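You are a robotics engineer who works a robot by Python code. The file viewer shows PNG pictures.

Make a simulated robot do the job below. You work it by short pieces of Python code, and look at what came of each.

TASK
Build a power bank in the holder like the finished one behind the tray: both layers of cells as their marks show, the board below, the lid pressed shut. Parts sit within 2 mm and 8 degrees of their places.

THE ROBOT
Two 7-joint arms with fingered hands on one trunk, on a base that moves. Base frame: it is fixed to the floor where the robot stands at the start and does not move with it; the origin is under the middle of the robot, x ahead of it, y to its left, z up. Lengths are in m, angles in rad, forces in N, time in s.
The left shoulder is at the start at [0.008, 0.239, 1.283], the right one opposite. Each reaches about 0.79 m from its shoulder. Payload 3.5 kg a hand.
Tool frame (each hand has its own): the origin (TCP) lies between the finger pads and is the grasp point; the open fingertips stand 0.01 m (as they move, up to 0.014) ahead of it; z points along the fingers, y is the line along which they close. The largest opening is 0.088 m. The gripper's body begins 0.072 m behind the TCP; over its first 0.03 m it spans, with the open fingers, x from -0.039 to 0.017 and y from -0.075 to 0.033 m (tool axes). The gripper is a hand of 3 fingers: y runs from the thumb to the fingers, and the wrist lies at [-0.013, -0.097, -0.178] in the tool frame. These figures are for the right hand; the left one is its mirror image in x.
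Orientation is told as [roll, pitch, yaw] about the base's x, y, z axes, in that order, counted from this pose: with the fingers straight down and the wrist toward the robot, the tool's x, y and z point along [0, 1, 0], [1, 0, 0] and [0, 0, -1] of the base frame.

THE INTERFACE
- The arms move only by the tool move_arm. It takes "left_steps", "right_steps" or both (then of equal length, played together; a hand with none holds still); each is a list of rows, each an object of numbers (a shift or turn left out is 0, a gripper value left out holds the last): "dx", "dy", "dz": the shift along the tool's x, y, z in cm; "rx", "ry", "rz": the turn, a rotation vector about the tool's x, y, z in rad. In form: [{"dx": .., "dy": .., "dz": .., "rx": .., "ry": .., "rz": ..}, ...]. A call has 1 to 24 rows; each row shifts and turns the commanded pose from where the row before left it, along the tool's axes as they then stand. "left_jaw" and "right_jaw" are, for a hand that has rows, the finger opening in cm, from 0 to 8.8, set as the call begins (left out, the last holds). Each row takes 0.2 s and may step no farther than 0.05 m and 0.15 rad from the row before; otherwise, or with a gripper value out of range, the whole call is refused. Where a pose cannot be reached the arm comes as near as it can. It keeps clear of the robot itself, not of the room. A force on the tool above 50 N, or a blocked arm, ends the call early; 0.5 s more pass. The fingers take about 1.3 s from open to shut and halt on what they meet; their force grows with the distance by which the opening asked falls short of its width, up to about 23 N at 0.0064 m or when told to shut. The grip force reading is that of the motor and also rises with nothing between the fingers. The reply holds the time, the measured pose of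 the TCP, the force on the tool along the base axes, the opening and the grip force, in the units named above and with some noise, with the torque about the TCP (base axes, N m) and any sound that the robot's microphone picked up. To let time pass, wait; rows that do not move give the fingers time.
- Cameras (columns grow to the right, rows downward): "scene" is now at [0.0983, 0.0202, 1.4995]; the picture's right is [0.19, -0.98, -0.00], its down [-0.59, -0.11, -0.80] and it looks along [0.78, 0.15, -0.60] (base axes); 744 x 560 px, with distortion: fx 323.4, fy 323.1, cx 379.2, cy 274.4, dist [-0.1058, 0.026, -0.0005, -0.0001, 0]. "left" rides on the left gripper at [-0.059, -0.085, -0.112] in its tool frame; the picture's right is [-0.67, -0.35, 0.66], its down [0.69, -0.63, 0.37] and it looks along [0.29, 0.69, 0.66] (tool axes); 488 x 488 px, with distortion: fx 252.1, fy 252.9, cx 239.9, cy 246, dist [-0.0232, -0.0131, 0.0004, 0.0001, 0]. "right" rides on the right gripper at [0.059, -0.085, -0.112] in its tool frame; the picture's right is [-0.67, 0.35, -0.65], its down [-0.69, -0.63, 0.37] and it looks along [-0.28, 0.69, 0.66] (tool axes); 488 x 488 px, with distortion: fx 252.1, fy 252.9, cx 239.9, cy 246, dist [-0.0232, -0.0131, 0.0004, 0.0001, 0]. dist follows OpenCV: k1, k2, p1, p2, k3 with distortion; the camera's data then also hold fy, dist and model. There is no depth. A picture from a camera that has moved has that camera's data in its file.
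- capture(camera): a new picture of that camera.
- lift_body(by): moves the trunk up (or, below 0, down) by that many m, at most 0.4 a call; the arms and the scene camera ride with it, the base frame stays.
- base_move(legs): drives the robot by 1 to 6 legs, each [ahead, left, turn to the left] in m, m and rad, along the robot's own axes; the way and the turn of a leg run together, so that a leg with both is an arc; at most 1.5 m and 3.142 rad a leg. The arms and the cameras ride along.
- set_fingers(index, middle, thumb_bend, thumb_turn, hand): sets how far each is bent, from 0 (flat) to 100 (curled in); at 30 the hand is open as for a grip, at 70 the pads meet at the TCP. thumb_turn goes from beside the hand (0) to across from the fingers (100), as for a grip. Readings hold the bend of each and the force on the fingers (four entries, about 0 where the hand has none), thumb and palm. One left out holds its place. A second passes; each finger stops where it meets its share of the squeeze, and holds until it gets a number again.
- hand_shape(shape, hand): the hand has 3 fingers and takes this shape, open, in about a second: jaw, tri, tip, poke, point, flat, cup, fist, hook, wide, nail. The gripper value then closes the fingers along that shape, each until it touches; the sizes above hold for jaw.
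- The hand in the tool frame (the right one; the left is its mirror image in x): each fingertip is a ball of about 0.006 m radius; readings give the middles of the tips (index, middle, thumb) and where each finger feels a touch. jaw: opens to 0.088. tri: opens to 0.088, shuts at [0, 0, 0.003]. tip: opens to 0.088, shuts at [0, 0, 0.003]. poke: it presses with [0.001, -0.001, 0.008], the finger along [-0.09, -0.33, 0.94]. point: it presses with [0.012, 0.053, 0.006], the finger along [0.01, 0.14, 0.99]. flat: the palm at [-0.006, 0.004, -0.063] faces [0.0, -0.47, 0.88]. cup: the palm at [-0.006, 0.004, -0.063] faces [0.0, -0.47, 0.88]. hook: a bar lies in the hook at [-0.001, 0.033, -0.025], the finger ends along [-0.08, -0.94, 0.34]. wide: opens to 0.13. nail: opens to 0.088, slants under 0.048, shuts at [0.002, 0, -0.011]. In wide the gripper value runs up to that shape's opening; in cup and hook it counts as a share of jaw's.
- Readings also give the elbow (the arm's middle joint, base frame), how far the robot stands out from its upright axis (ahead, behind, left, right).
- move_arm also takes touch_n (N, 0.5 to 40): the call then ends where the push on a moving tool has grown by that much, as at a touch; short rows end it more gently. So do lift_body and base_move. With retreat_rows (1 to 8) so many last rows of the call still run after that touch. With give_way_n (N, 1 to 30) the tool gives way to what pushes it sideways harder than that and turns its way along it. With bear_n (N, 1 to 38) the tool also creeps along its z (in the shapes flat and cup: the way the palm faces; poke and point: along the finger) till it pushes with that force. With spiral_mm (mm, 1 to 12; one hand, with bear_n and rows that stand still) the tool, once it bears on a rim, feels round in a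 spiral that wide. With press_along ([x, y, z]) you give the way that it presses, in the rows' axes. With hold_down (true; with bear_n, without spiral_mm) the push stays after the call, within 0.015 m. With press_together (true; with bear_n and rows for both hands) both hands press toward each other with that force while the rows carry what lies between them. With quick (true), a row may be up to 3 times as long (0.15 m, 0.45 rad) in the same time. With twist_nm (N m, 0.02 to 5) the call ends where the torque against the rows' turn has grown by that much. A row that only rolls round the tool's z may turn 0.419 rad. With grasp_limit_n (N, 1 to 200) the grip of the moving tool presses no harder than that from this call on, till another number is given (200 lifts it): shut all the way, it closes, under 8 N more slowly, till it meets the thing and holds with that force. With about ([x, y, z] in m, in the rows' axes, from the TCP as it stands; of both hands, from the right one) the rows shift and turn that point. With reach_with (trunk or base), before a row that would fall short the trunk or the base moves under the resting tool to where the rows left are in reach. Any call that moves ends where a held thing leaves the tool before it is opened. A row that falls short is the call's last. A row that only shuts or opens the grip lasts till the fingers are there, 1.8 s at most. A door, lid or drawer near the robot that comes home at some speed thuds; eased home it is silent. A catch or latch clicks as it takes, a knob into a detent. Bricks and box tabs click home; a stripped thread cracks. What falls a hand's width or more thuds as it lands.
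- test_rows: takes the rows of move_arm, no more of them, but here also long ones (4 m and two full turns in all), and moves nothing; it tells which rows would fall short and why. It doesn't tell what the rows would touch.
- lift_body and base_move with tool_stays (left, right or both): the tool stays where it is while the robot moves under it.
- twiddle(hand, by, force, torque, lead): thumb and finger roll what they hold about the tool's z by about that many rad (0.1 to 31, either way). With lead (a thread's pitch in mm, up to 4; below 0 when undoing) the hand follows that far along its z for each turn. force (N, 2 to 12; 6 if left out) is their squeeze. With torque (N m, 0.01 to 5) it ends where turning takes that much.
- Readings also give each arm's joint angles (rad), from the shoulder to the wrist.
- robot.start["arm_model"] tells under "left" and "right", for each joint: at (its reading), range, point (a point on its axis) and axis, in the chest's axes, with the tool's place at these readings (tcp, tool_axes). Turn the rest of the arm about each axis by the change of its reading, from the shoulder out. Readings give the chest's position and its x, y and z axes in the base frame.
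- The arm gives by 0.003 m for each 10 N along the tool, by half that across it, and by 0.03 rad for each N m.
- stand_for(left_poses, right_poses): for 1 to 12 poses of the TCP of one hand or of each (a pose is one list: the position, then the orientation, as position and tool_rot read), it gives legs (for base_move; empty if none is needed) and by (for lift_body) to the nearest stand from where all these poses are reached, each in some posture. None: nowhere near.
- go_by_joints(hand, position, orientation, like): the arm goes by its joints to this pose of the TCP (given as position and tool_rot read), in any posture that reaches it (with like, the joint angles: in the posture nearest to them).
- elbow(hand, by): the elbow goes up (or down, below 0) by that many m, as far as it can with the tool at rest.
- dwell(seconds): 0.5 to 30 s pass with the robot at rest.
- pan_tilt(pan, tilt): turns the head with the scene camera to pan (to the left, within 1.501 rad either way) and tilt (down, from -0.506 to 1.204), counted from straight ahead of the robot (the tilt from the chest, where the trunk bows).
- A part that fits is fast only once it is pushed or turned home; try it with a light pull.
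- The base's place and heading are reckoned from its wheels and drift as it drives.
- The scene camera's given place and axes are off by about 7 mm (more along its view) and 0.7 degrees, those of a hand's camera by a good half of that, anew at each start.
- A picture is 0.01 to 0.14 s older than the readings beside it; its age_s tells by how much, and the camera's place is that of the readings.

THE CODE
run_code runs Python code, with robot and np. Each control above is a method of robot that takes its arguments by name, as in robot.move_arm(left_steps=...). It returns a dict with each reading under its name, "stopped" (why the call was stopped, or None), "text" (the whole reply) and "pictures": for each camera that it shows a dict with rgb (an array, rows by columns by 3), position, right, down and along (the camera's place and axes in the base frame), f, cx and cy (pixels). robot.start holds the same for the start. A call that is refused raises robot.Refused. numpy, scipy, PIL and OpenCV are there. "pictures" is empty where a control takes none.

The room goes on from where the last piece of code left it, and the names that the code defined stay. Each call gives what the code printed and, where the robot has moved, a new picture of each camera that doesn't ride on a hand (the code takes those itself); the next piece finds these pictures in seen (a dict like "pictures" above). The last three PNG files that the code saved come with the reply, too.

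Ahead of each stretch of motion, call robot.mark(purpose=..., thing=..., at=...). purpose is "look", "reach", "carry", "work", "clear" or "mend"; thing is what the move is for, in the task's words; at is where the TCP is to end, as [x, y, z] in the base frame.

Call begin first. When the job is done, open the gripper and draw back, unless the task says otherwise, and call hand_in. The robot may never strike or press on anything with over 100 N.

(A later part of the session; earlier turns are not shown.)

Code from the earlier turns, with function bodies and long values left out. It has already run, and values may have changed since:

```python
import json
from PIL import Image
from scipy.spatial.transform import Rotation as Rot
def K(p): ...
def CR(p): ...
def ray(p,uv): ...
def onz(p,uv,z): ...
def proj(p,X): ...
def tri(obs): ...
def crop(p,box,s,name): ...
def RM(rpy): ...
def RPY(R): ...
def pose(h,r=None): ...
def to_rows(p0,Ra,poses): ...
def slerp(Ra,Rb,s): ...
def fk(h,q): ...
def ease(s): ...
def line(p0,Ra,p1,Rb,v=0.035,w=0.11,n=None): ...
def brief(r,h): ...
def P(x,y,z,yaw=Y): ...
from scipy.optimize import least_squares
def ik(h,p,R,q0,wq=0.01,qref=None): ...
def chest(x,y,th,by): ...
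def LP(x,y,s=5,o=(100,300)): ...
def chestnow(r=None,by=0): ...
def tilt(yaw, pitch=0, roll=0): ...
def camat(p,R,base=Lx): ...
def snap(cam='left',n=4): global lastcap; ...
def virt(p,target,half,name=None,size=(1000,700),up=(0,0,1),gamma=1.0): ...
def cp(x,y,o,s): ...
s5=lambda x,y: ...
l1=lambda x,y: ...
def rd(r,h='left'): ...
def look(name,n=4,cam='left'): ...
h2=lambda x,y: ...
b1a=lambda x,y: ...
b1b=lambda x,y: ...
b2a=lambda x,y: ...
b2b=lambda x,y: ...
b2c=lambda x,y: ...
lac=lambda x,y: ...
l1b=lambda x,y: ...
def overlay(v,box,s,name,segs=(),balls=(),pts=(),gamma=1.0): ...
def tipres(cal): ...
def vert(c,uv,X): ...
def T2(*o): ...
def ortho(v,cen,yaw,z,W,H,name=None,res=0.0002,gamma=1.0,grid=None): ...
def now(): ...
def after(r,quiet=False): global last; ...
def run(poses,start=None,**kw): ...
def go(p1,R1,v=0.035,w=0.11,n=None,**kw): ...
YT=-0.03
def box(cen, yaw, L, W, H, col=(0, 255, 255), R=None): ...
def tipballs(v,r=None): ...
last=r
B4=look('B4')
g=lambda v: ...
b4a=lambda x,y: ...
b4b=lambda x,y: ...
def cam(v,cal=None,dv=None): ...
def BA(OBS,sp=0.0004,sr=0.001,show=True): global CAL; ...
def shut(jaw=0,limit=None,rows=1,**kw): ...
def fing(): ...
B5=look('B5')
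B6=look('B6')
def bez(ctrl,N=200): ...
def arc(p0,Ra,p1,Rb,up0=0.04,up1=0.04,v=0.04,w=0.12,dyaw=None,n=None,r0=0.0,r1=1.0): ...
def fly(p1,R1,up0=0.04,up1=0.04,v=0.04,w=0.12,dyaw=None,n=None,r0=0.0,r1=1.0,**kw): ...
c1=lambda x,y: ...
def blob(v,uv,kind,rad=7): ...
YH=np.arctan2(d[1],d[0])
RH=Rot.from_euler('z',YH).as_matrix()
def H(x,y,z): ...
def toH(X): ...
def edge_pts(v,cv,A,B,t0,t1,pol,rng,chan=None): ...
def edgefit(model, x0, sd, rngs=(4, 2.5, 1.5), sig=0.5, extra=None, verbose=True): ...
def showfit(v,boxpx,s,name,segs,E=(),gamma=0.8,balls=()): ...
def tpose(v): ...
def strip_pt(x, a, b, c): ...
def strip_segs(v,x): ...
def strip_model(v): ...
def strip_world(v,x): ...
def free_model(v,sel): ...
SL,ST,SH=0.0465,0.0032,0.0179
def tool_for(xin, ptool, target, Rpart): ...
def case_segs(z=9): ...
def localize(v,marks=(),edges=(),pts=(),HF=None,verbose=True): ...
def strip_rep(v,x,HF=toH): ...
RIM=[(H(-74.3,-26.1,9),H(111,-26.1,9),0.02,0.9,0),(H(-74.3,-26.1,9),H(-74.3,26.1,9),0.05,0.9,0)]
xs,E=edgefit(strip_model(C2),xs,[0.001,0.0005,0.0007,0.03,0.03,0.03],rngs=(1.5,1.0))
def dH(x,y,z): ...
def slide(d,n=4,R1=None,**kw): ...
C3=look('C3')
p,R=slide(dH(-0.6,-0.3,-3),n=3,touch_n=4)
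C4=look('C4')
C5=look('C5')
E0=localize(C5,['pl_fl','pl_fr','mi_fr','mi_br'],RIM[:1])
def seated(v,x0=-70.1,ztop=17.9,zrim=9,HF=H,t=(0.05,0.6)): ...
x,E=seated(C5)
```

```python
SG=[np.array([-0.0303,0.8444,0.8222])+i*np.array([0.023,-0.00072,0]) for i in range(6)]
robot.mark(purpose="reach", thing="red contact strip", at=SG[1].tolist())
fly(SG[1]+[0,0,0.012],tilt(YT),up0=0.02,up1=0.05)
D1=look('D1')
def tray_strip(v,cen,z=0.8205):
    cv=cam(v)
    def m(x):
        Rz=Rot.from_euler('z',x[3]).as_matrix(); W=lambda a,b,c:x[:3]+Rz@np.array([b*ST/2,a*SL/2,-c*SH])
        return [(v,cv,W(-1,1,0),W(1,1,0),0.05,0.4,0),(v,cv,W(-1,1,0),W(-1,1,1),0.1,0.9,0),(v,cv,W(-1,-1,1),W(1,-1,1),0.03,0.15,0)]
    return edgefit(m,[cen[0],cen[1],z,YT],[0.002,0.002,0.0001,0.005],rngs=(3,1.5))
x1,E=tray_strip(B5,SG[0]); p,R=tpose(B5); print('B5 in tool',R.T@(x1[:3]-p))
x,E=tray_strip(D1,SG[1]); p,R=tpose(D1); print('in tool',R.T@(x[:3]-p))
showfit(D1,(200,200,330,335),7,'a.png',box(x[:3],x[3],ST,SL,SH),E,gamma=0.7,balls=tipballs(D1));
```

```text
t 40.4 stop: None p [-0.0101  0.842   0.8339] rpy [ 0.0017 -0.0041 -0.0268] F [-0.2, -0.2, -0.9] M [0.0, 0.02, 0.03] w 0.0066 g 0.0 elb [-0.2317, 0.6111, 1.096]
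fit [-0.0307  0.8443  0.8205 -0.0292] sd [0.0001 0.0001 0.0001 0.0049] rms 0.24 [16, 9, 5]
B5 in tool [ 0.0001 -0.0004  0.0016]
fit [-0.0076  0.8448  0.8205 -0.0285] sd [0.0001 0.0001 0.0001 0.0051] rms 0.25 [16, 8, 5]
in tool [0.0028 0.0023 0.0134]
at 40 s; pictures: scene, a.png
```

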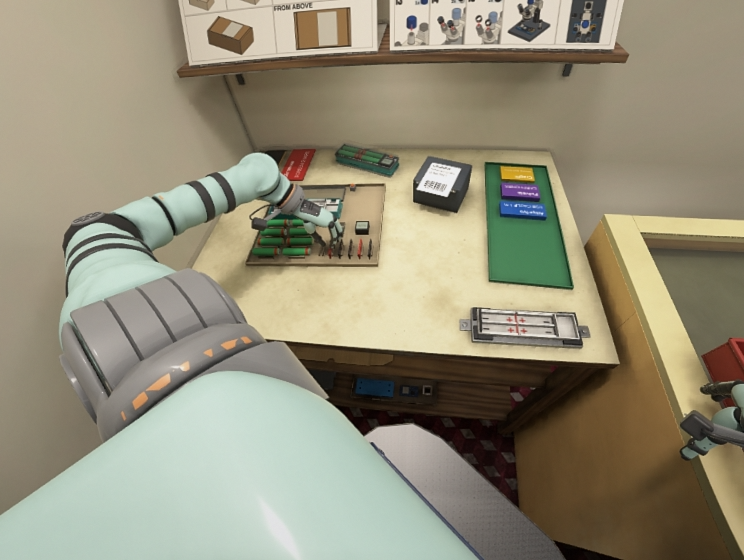

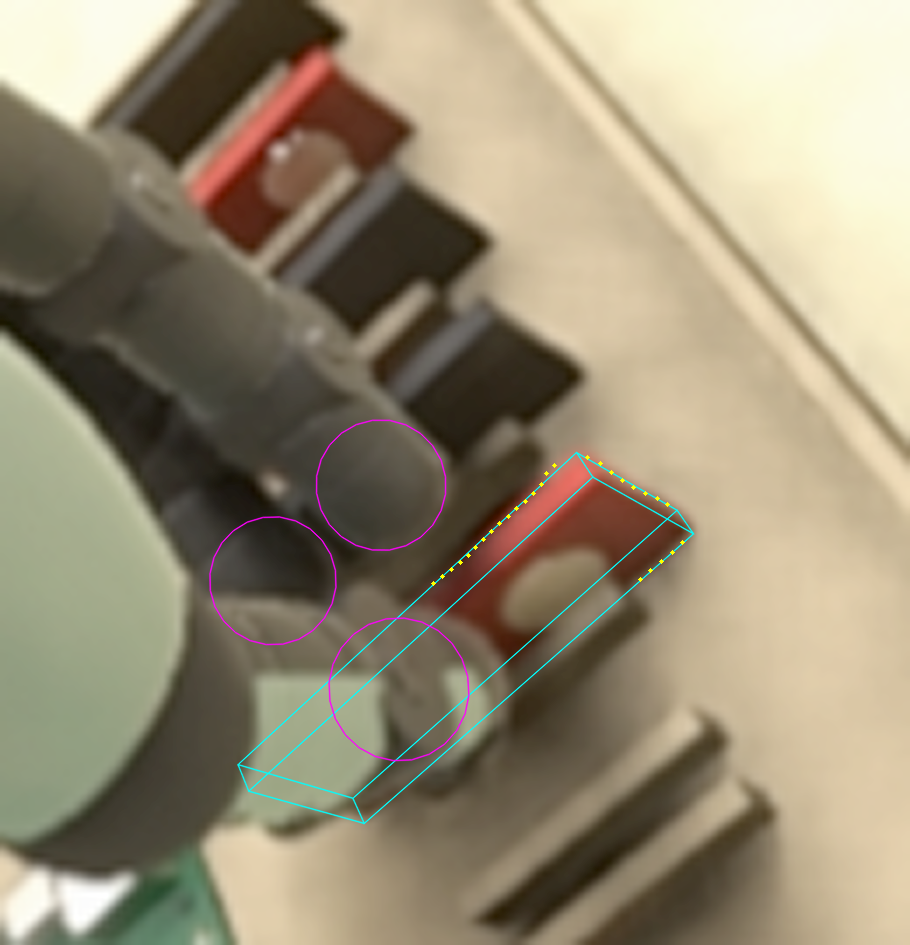

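```python
def approach(p1,R1,n=4,**kw):
    p,R=now(); p1=np.array(p1,float); ps=[]
    for i in range(1,n+1):
        s=i/n; l=min(1,s*2.0); z=s**1.3
        q=p+(p1-p)*[l,l,z]; ps.append((q,slerp(R,R1,l)))
    return run(ps,(p,R),**kw)
def grab_strip(x,yaw=YT):
    R=tilt(yaw)
    approach(x[:3]-R@np.array([0.0003,-0.0004,0.0013]),R,n=5,touch_n=3)
    shut(0,limit=10); fing()
grab_strip(x)
D2=look('D2')
showfit(D2,(200,200,330,335),7,'a.png',box(x[:3],x[3],ST,SL,SH),gamma=0.7);
```

```text
t 41.9 stop: None p [-0.0054  0.8464  0.8217] rpy [ 0.0022 -0.0022 -0.0275] F [-0.7, 0.3, 0.4] M [0.02, 0.01, 0.01] w 0.0067 g 0.0 elb [-0.2287, 0.6128, 1.0884]
t 43.0 stop: None p [-0.0053  0.8463  0.8216] rpy [ 0.0021 -0.0021 -0.0274] F [-0.2, -0.2, -0.3] M [-0.05, -0.02, 0.02] w 0.0002 g 9.9 elb [-0.2287, 0.6128, 1.0884]
   > left_mean force: [0.43, -0.21, 0.17]
   > left_touch: [[-0.0046, 0.0032, 0.0045], [0.009, 0.0016, 0.004], [-0.0003, -0.0016, 0.0018]]
tips [[-0.0044, 0.006, 0.0039], [0.0088, 0.006, 0.0031], [0.0, -0.0057, 0.0028]] ff [6.5, 2.9, 0.1, 0.1, 9.1, 0.1] q [-0.248, 1.267, 0.094, 1.496, 2.292, -1.204, -0.965]
at 43 s; pictures: scene, a.png
```

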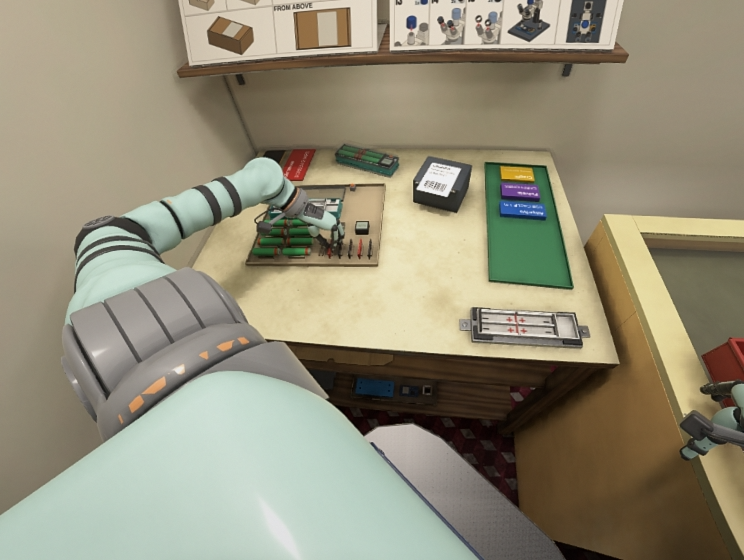

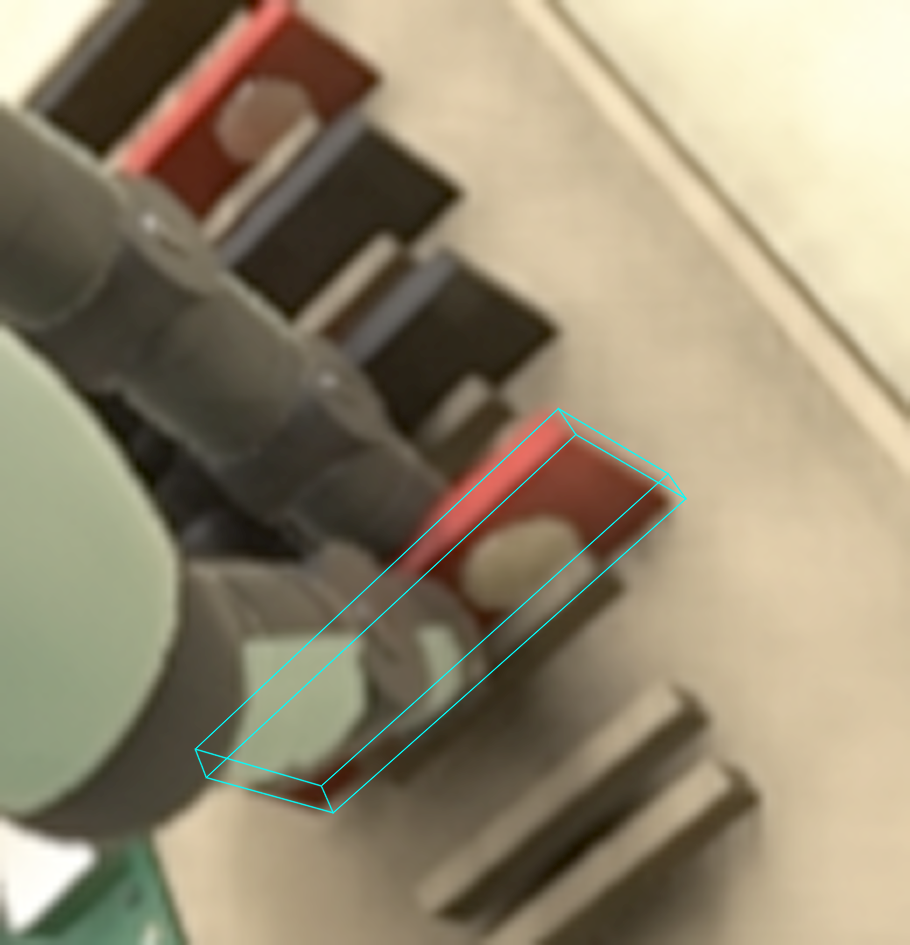

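```python
import re,time
def cmd_pose(N=12,seed=0):
    rng=np.random.default_rng(seed); tips=np.array(last['left_fingertips']); p,R=rd(last); ob=[]
    for i in range(N):
        d=rng.uniform(-1,1,3)*[8,8,4]+[0,0,-5]
        t=robot.test_rows(left_steps=[dict(dx=float(d[0]),dy=float(d[1]),dz=float(d[2]))])['text']
        m=re.search(r'base frame\): (\[\[.*\]\])',t)
        if m: ob.append((d/100,np.array(json.loads(m.group(1)))))
    f=lambda x:np.concatenate([(p+x[:3]+(tips+d)@(Rot.from_rotvec(x[3:]).as_matrix()@R).T-X).ravel() for d,X in ob])*1000
    s=least_squares(f,np.zeros(6),x_scale=1e-3); 
    return p+s.x[:3],Rot.from_rotvec(s.x[3:]).as_matrix()@R,np.sqrt(np.mean(s.fun**2))
t0=time.time(); pc,Rc,e=cmd_pose(); print(pc,RPY(Rc),e,time.time()-t0,'reading',D2['tp'],RPY(D2['tR']))
for v in (B4,B5,B6,D1,D2):
    xx,_=tray_strip(v,SG[3]); print(v['tp'])
```

```text
[-0.0061  0.8441  0.8227] [ 0.0036  0.0003 -0.0303] 0.5001417005027261 2.1958301067352295 reading [-0.0053  0.8463  0.8216] [ 0.0021 -0.0021 -0.0274]
fit [ 0.0398  0.8427  0.8205 -0.0305] sd [0.0002 0.0002 0.0001 0.005 ] rms 0.25 [12, 8, 4]
[-0.0294  0.8455  0.8371]
fit [ 0.0403  0.8423  0.8205 -0.0315] sd [0.0003 0.0002 0.0001 0.0053] rms 0.56 [13, 9, 4]
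[-0.0304  0.8442  0.8221]
fit [ 0.0401  0.8422  0.8205 -0.0316] sd [0.0003 0.0002 0.0001 0.0053] rms 0.53 [13, 9, 4]
[-0.0301  0.8442  0.8217]
fit [ 0.0394  0.8434  0.8205 -0.0317] sd [0.0002 0.0002 0.0001 0.0054] rms 0.64 [13, 8, 4]
[-0.0101  0.842   0.8339]
fit [ 0.0398  0.8442  0.8205 -0.0312] sd [0.0002 0.0001 0.0001 0.0052] rms 0.4 [14, 8, 4]
[-0.0053  0.8463  0.8216]
at 43 s; pictures: scene
```

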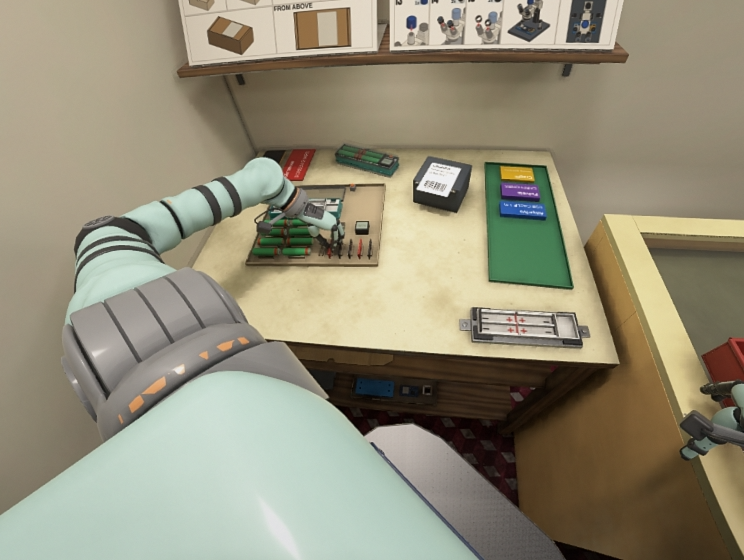

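```python
def fly(p1,R1,up0=0.04,up1=0.04,v=0.04,w=0.12,dyaw=None,n=None,r0=0.0,r1=1.0,pre=0,post=0,**kw):
    p,R,_=cmd_pose(); p1=np.array(p1,float); a=p+[0,0,pre]; b=p1+[0,0,post]
    ps=([(p+[0,0,pre*0.35],R),(a,R)] if pre else [])+arc(a,R,b,R1,up0,up1,v,w,dyaw,n,r0,r1)+([(p1+[0,0,post*0.35],R1),(p1,R1)] if post else [])
    if len(ps)>24:
        k=len(ps)//2; q=ps[k-1]; run(ps[:k],(p,R),**kw); kw.pop('left_jaw',None); return run(ps[k:],q,**kw)
    return run(ps,(p,R),**kw)
robot.mark(purpose="carry", thing="red contact strip", at=H(0,0,19).tolist())
fly(H(0,0,9+8+20),tilt(YH+0.01),pre=0.016,up0=0.04,up1=0.04,post=0.01); fing()
D3=look('D3')
xs=np.array([0.0003,0.0,0.0018,0,0,0.0])
showfit(D3,(200,170,360,370),5,'a.png',case_segs()+strip_segs(D3,xs),gamma=0.8);
```

```text
t 46.9 stop: None p [0.3764 0.6448 0.848 ] rpy [ 0.      0.0016 -0.0667] F [-0.5, 0.1, -0.5] M [-0.02, 0.05, -0.01] w 0.0002 g 9.6 elb [-0.0054, 0.6914, 1.0003]
   > left_touch: [[-0.0053, 0.0021, 0.0028], [0.0089, 0.0024, 0.0024], [0.0004, -0.0021, 0.002]]
tips [[-0.0044, 0.006, 0.0039], [0.0088, 0.006, 0.0031], [0.0, -0.0057, 0.0028]] ff [6.2, 2.9, 0.0, 0.0, 9.2, 0.0] q [0.665, 0.794, -0.752, 1.962, 1.239, -1.274, 0.487]
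at 47 s; pictures: scene, a.png
```

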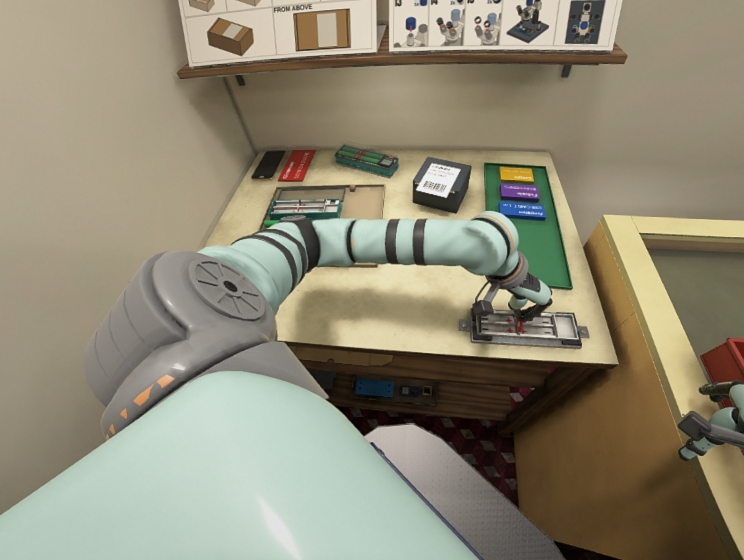

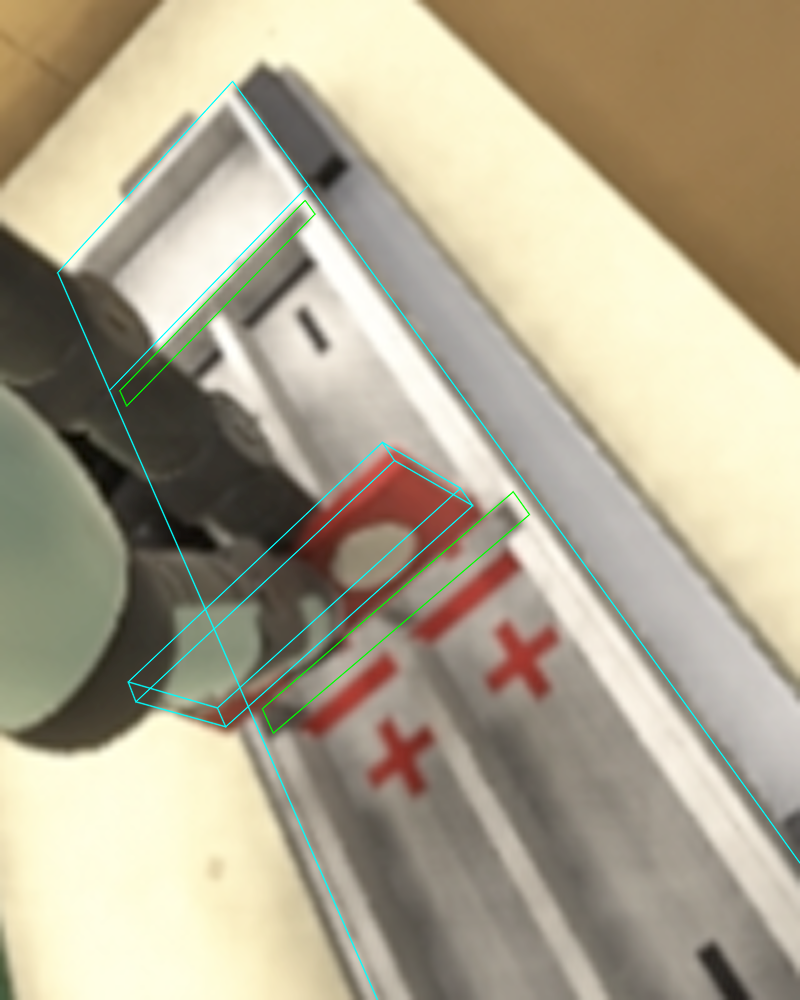

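```python
def rimF(a=0.02,b=0.9): return (H(-74.3,-26.1,9),H(111,-26.1,9),a,b,0)
E0=localize(D3,['pl_fl','pl_bl','mi_fr','mi_fl'],[rimF(0.05,0.95)])
xs,E=edgefit(strip_model(D3),[-0.0003,0.0,0.0018,0.0,0,0.01],[0.0015,0.0004,0.0008,0.06,0.04,0.04],rngs=(2.5,1.5,1.0)); strip_rep(D3,xs)
showfit(D3,(230,245,320,335),11,'a.png',case_segs()+strip_segs(D3,xs),E+E0,gamma=0.7);
```

```text
dv mm [ 0.92 -1.07 -0.49] [ 0.0001 -0.0002  0.0008] [[-0.1, 0.3], [0.4, -0.1], [-0.1, 0.1], [-0.3, 0.0]] [143]
fit [ 0.0006 -0.0001  0.0042 -0.0837  0.0501 -0.0583] sd [0.0003 0.0004 0.0006 0.0144 0.019  0.0135] rms 0.43 [11, 8, 9, 3, 2]
bottom front [  4.36 -20.48  13.54] bottom back [ 0.82 25.83 15.77] top mid [ 1.16  1.71 32.47]
at 47 s; pictures: a.png
```

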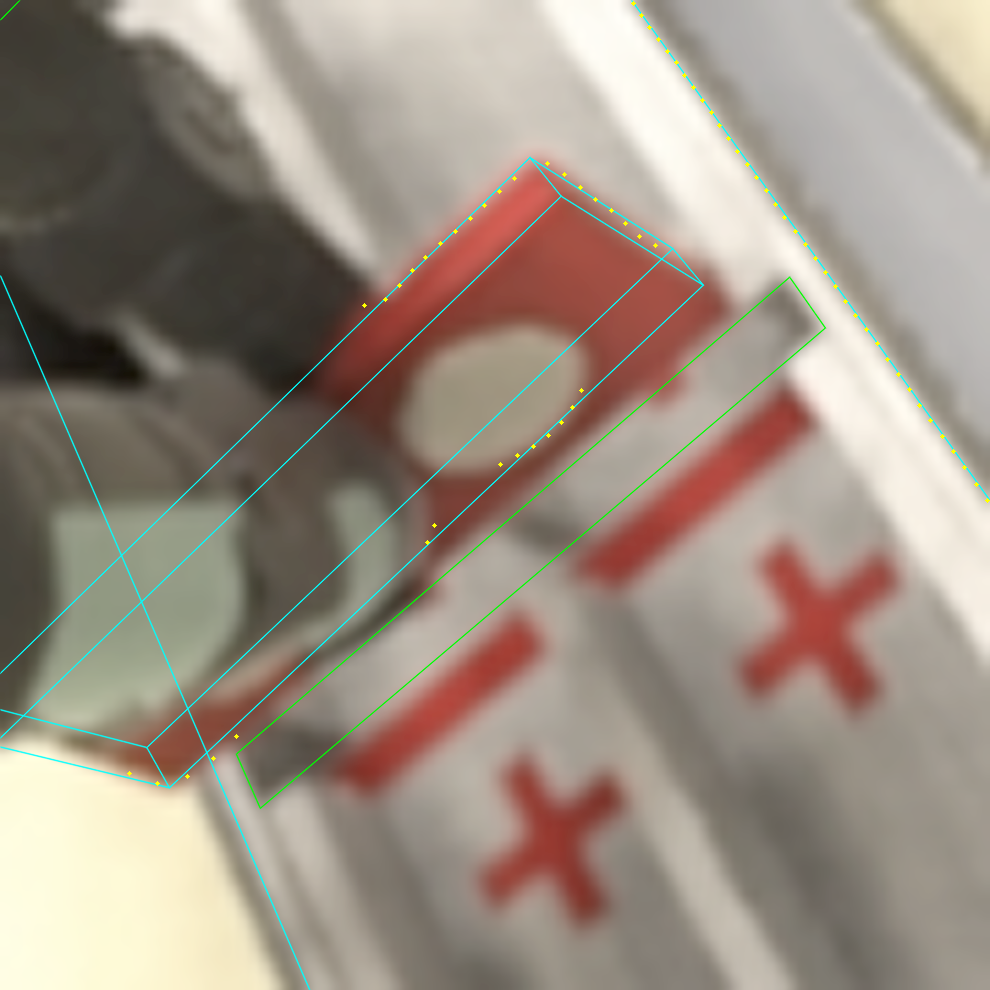

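```python
def polar(cv,A,B,inside,out_brighter=True):
    u=proj(cv,[(A+B)/2,(A+B)/2+(B-A)*0.01,inside]); t=u[1]-u[0]; n=np.array([-t[1],t[0]])
    s=-np.sign(n@(u[2]-u[0])); return int(s if out_brighter else -s)
def strip_model(v):
    cv=cam(v);p,R=tpose(v)
    def m(x):
        W=lambda a,b,c:p+R@strip_pt(x,a,b,c); ce=W(0,0,0.5)
        L=[(W(-1,1,0),W(1,1,0),0.03,0.25),(W(-1,1,0),W(-1,1,1),0.1,0.9),(W(-1,-1,1),W(1,-1,1),0.04,0.5),(W(-1,-1,1),W(1,-1,1),0.88,0.97),(W(1,-1,0),W(1,-1,1),0.72,0.92)]
        return [(v,cv,A,B,t0,t1,polar(cv,A,B,ce)) for A,B,t0,t1 in L]
    return m
xs,E=edgefit(strip_model(D3),[-0.0003,0.0,0.0025,0.03,0,0.01],[0.0015,0.0004,0.0012,0.06,0.04,0.04],rngs=(2.5,1.5,1.0)); strip_rep(D3,xs)
showfit(D3,(230,245,320,335),11,'a.png',case_segs()+strip_segs(D3,xs),E+E0,gamma=0.7);
```

```text
fit [-0.     -0.0001  0.0029  0.0612  0.0271  0.0075] sd [0.0002 0.0004 0.0005 0.0105 0.0134 0.0097] rms 0.21 [10, 10, 20, 3, 2]
bottom front [  0.18 -21.63  15.28] bottom back [-0.17 24.85 16.53] top mid [ 1.13  1.13 33.76]
at 47 s; pictures: a.png
```

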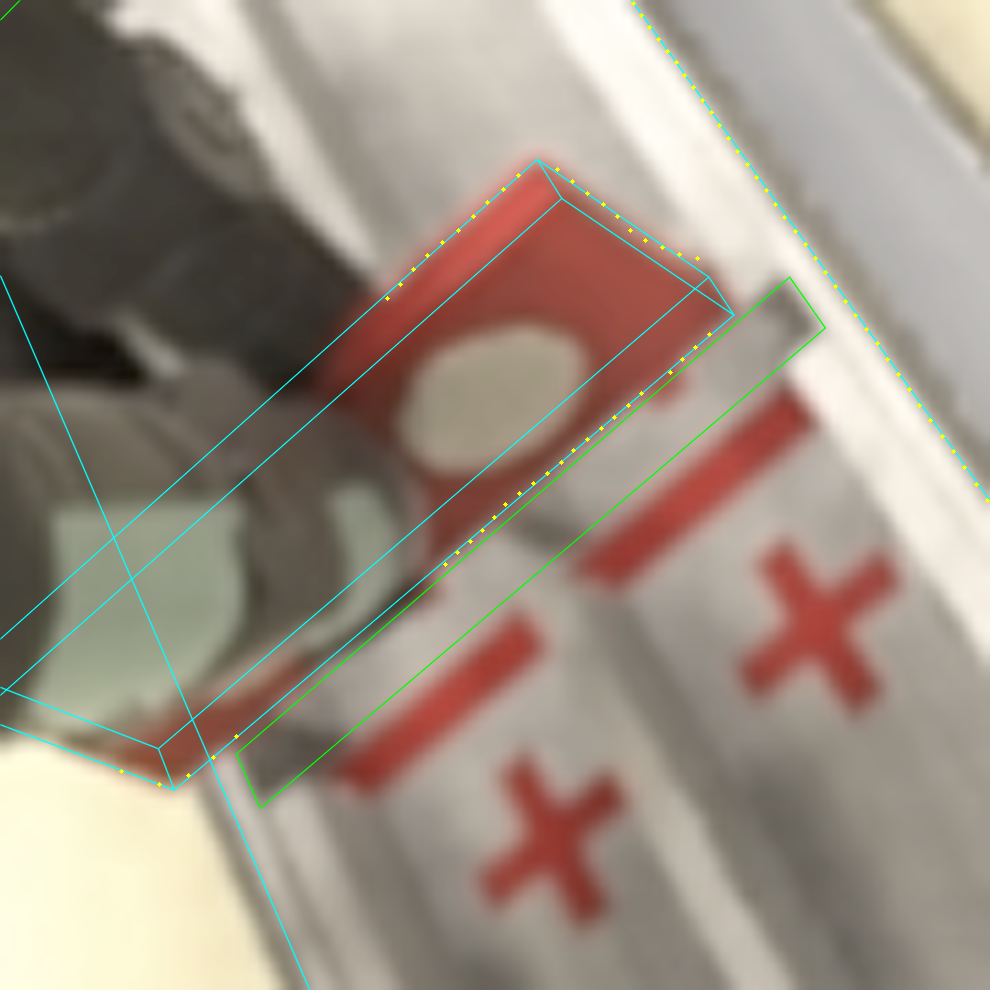

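```python
def fit_held(v,x0=None,rngs=(2.5,1.5,1.0),y=-0.0008):
    x0=[-0.0004,y,0.0015,0.04,0,0.01] if x0 is None else [x0[0],y,*x0[2:]]
    return edgefit(strip_model(v),x0,[0.0015,0.0002,0.0012,0.06,0.04,0.04],rngs=rngs)
def servo(v,xin,ptool,target,Rpart,n=3,**kw):
    # relative move from the picture-registered pose
    pt,Rt=tool_for(xin,ptool,target,Rpart); p,R=tpose(v)
    ps=[(p+(pt-p)*[min(1,1.5*i/n)]*np.array([1,1,0])+(pt-p)*np.array([0,0,i/n]),slerp(R,Rt,min(1,1.5*i/n))) for i in range(1,n+1)]
    return run(ps,(p,R),**kw)
xs,E=fit_held(D3,xs,rngs=(1.5,1.0)); strip_rep(D3,xs)
xq=xs.copy(); xq[3:5]*=0.7
servo(D3,xq,strip_pt(xs,0,0,1),H(0,0,11.3),RM([0,0,YH]),n=3)
D4=look('D4'); E0=localize(D4,['pl_fl','pl_bl','mi_fr','mi_fl'],[rimF(0.05,0.95)])
xs,E=fit_held(D4,xs,rngs=(1.5,1.0)); strip_rep(D4,xs)
showfit(D4,(230,245,320,335),11,'a.png',case_segs()+strip_segs(D4,xs),E+E0,gamma=0.7);
```

```text
fit [-0.0002 -0.0008  0.0022  0.0521  0.0212  0.0117] sd [0.0002 0.0002 0.0003 0.0094 0.0126 0.0091] rms 0.22 [10, 10, 20, 3, 2]
bottom front [ -0.38 -21.96  16.19] bottom back [-0.56 24.53 17.16] top mid [ 0.49  0.91 34.55]
t 48.0 stop: None p [0.3754 0.6428 0.8414] rpy [-0.0197 -0.0336 -0.0754] F [-0.5, 0.9, 0.3] M [0.0, 0.02, 0.01] w 0.0002 g 10.2 elb [-0.012, 0.6883, 0.9974]
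   > left_touch: [[-0.0051, 0.0018, 0.0029], [0.0085, 0.0021, 0.0029], [0.0003, -0.0019, 0.0032]]
dv mm [1.04 0.19 0.61] [ 0.0001 -0.0004  0.0015] [[-0.1, 0.3], [0.6, -0.4], [-0.2, 0.0], [-0.2, 0.1]] [141]
fit [-0.0005 -0.0008  0.002   0.0616  0.0277  0.0087] sd [0.0002 0.0002 0.0004 0.0093 0.0136 0.0103] rms 0.27 [10, 9, 21, 1, 2]
bottom front [ -0.74 -23.33  11.06] bottom back [-0.68 23.17 11.44] top mid [-0.21 -0.23 29.14]
at 48 s; pictures: scene, a.png
```

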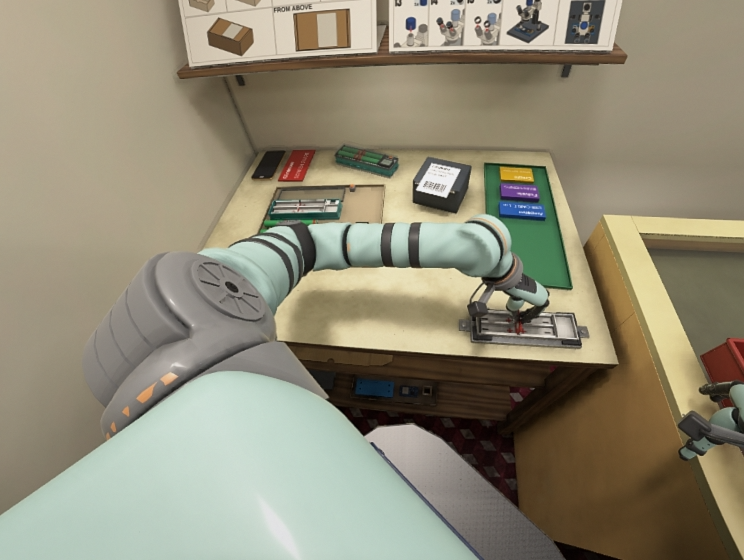

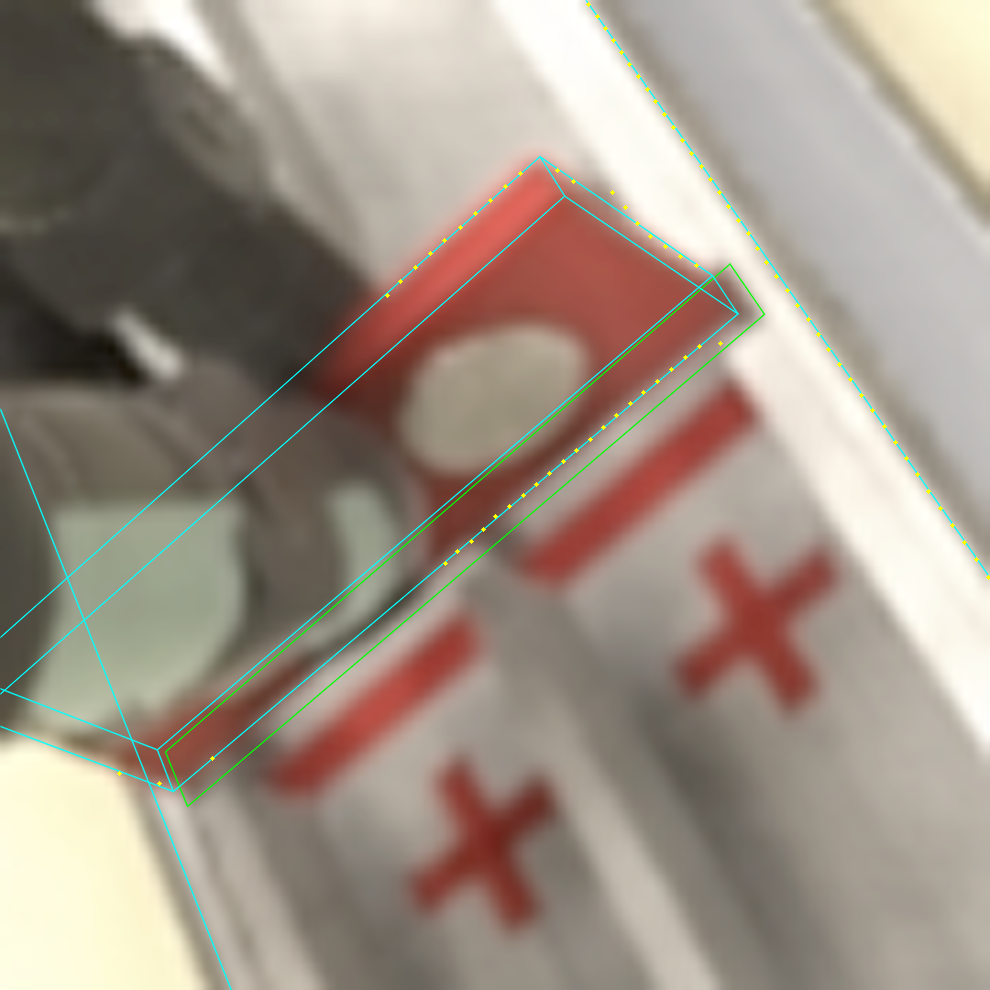

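```python
def insert(dx,dy,dz,first=1.0,step=2.2,touch_n=3,**kw):
    p,R=now(); n=int(np.ceil((dz-first)/step))
    ps=[(p+dH(dx,dy,-first),R)]+[(p+dH(dx,dy,-first-(dz-first)*i/n),R) for i in range(1,n+1)]
    p1,R1=run(ps,(p,R),touch_n=touch_n,**kw); print('moved',((p1-p)@RH*1000).round(2),'at',toH(p1).round(1)); return p1,R1
insert(0.5,0.05,13.5); fing()
D5=look('D5'); E0=localize(D5,['pl_fl','pl_bl','mi_fr','mi_fl'],[rimF(0.05,0.95)]); strip_rep(D5,xs)
showfit(D5,(230,235,320,335),10,'a.png',case_segs()+strip_segs(D5,xs),E0,gamma=0.7);
```

```text
t 49.3 stop: stopped in row 4 (left hand): the force on the tool changed by as much as was asked; the commanded pose now lies on the row's line, as far along as the tool got p [0.3772 0.6426 0.84  ] rpy [-0.0214 -0.0355 -0.0764] F [-0.6, 0.1, 0.8] M [0.05, -0.04, -0.01] w 0.0002 g 10.4 elb [-0.011, 0.6837, 0.9988]
   > left_touch: [[-0.0055, 0.0018, 0.0037], [0.0084, 0.0016, 0.0035], [-0.001, -0.0025, 0.0031]]
   > stopped in row 4 (left hand): the force on the tool changed by as much as was asked; the commanded pose now lies on the row's line, as far along as the tool got
moved [ 1.85 -0.05 -1.33] at [ 1.3  0.1 29.2]
tips [[-0.0044, 0.006, 0.0039], [0.0088, 0.006, 0.0031], [-0.0014, -0.0062, 0.002]] ff [6.8, 2.8, 0.1, 0.0, 9.8, 0.0] q [0.628, 0.792, -0.74, 1.946, 1.229, -1.199, 0.421]
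dv mm [ 0.27  0.2  -0.69] [0.0002 0.     0.0017] [[-0.3, 0.1], [0.5, -0.4], [-0.0, 0.2], [-0.2, 0.1]] [143]
bottom front [  0.35 -23.39   8.46] bottom back [ 0.45 23.11  8.77] top mid [ 0.87 -0.26 26.51]
at 49 s; pictures: scene, a.png
```

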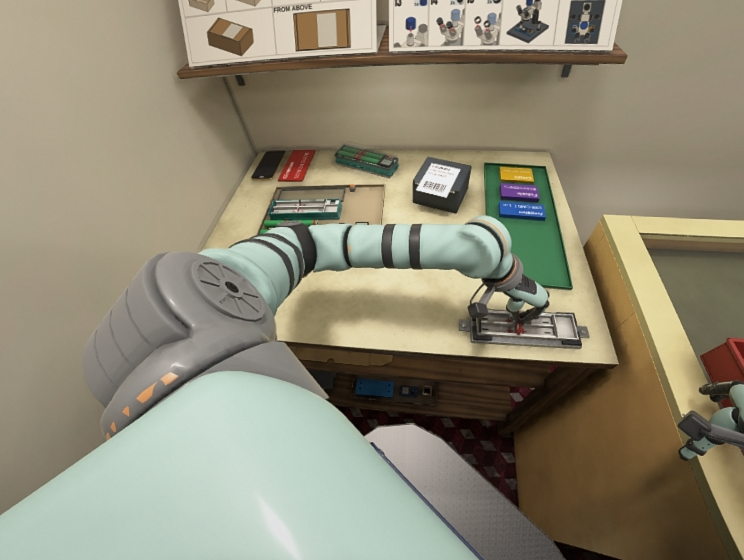

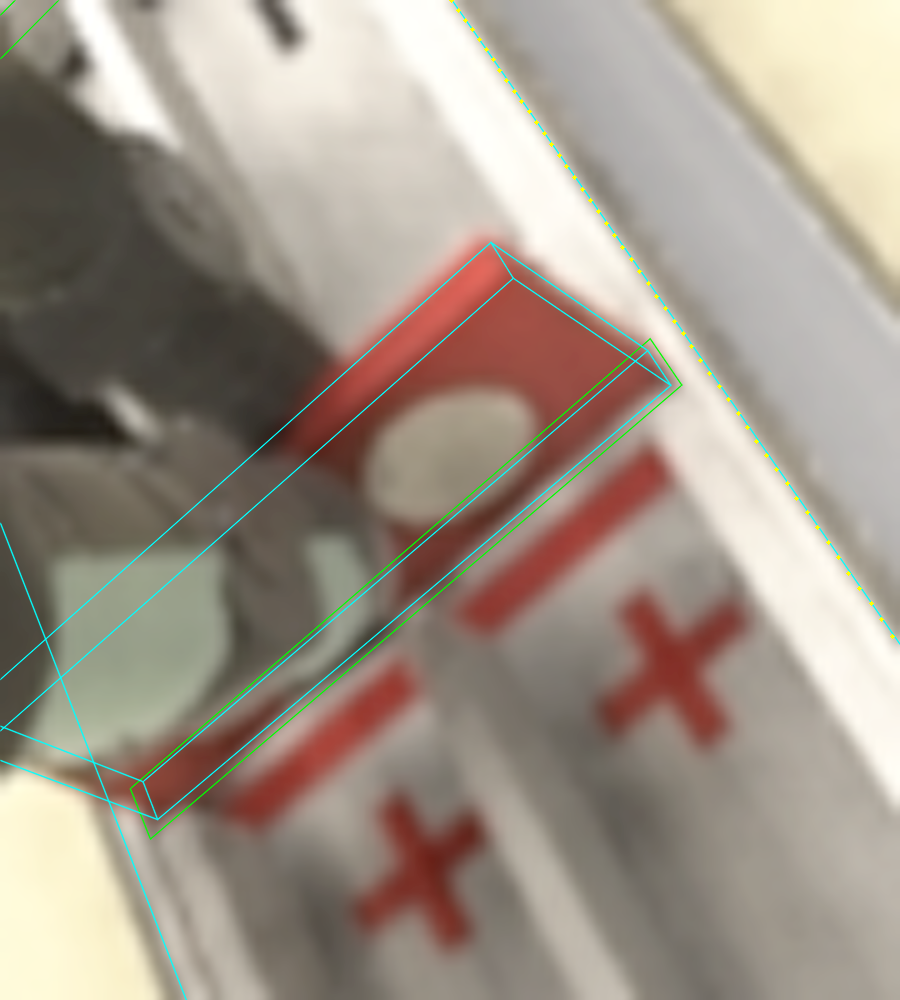

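```python
xs,E=fit_held(D5,xs,rngs=(1.5,1.0)); strip_rep(D5,xs)
ims=[ortho(v,H(0,0,0)[:2],YH,H(0,0,9)[2],0.03,0.06,None,res=0.00007,grid=0.002,gamma=1.0) for v in (D3,D4,D5)]
for im in ims:
    for xx in(-2.1,2.1): 
        px=int(round(im.shape[1]/2+xx/0.07)); im[::6,px]=(0,255,0)
    for yy in(-24.1,24.1): im[int(round(im.shape[0]/2+yy/0.07)),::6]=(0,255,0)
Image.fromarray(np.hstack(ims)).save('a.png')
```

```text
fit [-0.0008 -0.0008  0.0017  0.0756  0.0305 -0.0129] sd [0.0002 0.0002 0.0003 0.0091 0.0131 0.0103] rms 0.13 [11, 10, 21, 2, 2]
bottom front [  0.6  -23.68   8.7 ] bottom back [-0.3  22.81  9.13] top mid [ 0.87 -0.59 26.8 ]
at 49 s; pictures: a.png
```

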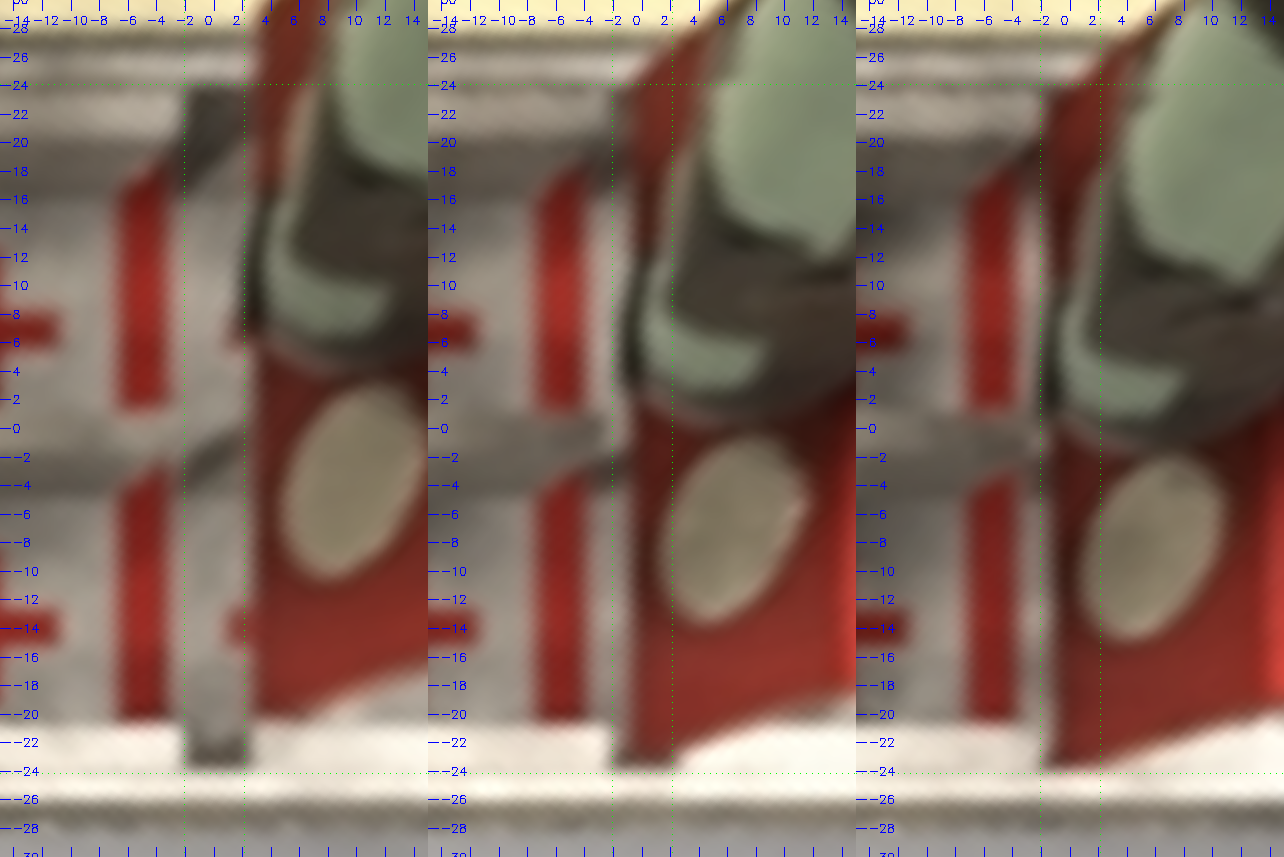

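```python
def insert(dx,dy,dz,first=1.0,step=2.2,touch_n=3,dyaw=0,**kw):
    p,R=now(); n=int(np.ceil((dz-first)/step)); R1=Rot.from_euler('z',dyaw).as_matrix()@R
    ps=[(p+dH(dx,dy,-first),R1)]+[(p+dH(dx,dy,-first-(dz-first)*i/n),R1) for i in range(1,n+1)]
    p1,R1=run(ps,(p,R),touch_n=touch_n,**kw); print('moved',((p1-p)@RH*1000).round(2),'at',toH(p1).round(1)); return p1,R1
insert(-0.35,0.65,11.5,first=-0.5,dyaw=-0.015); fing()
D6=look('D6'); E0=localize(D6,['pl_fl','pl_bl','mi_fr','mi_fl'],[rimF(0.05,0.95)]); strip_rep(D6,xs)
showfit(D6,(230,235,320,335),10,'a.png',case_segs()+strip_segs(D6,xs),E0,gamma=0.7);
```

```text
t 50.5 stop: stopped in row 3 (left hand): the force on the tool changed by as much as was asked; the commanded pose now lies on the row's line, as far along as the tool got p [0.3761 0.6428 0.8403] rpy [-0.0207 -0.0342 -0.0847] F [-1.0, 0.4, 1.6] M [-0.01, -0.03, 0.0] w 0.0002 g 9.8 elb [-0.0134, 0.6856, 0.9963]
   > left_touch: [[-0.0048, 0.0019, 0.0032], [0.0092, 0.0019, 0.0032], [-0.0007, -0.0023, 0.0026]]
   > stopped in row 3 (left hand): the force on the tool changed by as much as was asked; the commanded pose now lies on the row's line, as far along as the tool got
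moved [-1.13  0.12  0.23] at [ 0.2  0.2 29.5]
tips [[-0.0044, 0.006, 0.0039], [0.0088, 0.006, 0.0031], [-0.0014, -0.0062, 0.002]] ff [7.2, 3.0, 0.1, 0.1, 9.7, 0.0] q [0.628, 0.796, -0.74, 1.944, 1.237, -1.194, 0.405]
dv mm [ 0.7   0.19 -1.25] [ 0.0002 -0.      0.0016] [[-0.3, 0.1], [0.4, -0.3], [-0.1, 0.2], [-0.2, 0.1]] [141]
bottom front [ -0.33 -23.55   8.35] bottom back [-0.83 22.94  8.82] top mid [ 0.16 -0.48 26.47]
at 50 s; pictures: scene, a.png
```

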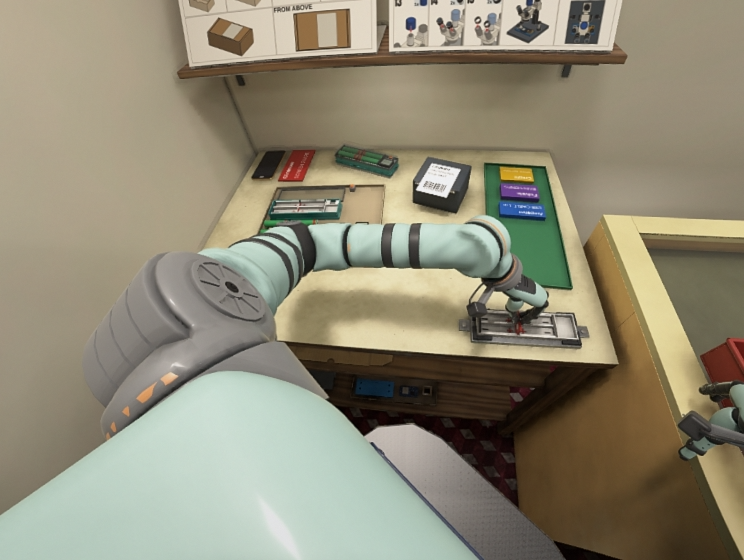

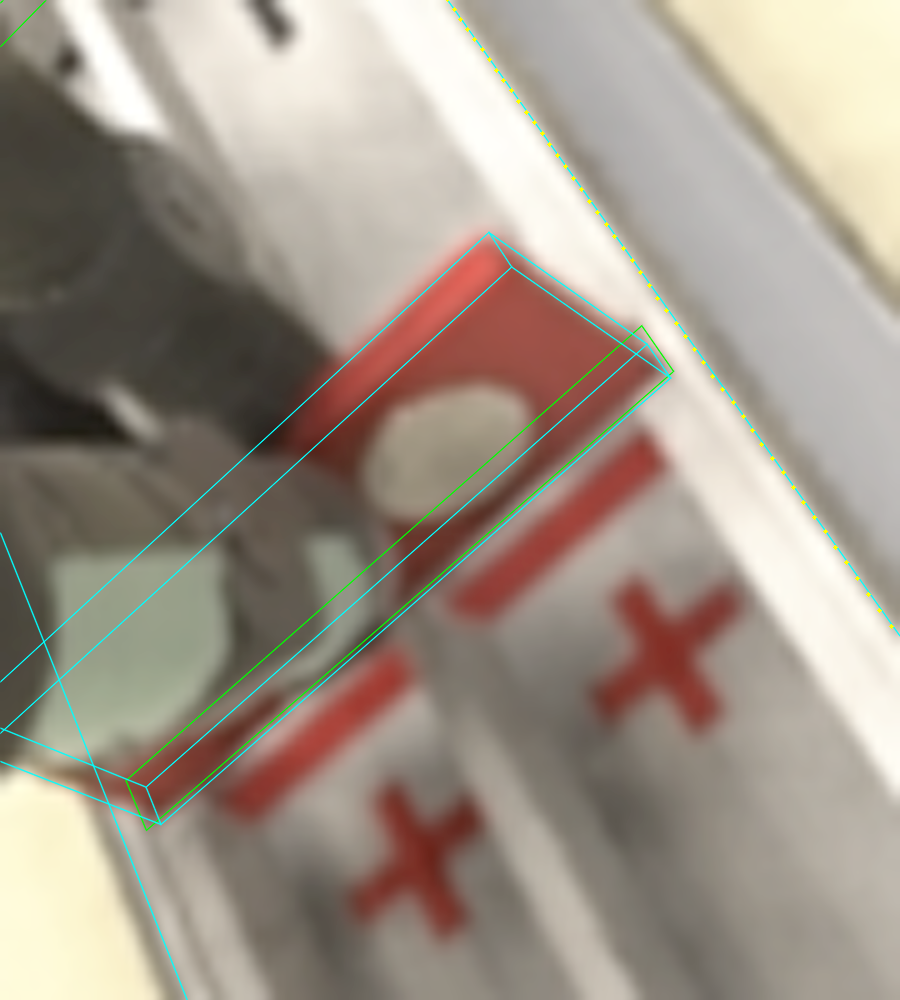

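```python
def slotview(vs,xc,z=9,name='a.png',HF=H,yaw=None):
    ims=[ortho(v,HF(xc,0,0)[:2],YH if yaw is None else yaw,HF(xc,0,z)[2],0.026,0.06,None,res=0.00006,grid=0.002,gamma=0.9) for v in vs]
    for im in ims:
        for xx in(-2.1,2.1): im[::8,int(round(im.shape[1]/2+xx/0.06))]=(0,255,0)
        for yy in(-23.9,23.9): im[int(round(im.shape[0]/2+yy/0.06)),::8]=(0,255,0)
    Image.fromarray(np.hstack(ims)).save(name)
xs,E=fit_held(D6,xs,rngs=(1.5,1.0)); strip_rep(D6,xs)
slotview([D3,D5,D6],0)
pc,Rc,_=cmd_pose(); print(toH(pc),RPY(Rc))
```

```text
fit [-0.0008 -0.0008  0.0017  0.0503  0.0259 -0.0176] sd [0.0002 0.0002 0.0003 0.009  0.013  0.0097] rms 0.17 [11, 10, 21, 3, 2]
bottom front [  0.24 -23.56   8.52] bottom back [-0.51 22.93  8.77] top mid [ 0.16 -0.41 26.54]
[-0.0412 -0.0148 29.1825] [-0.015  -0.0391 -0.0906]
at 50 s; pictures: scene, a.png
```

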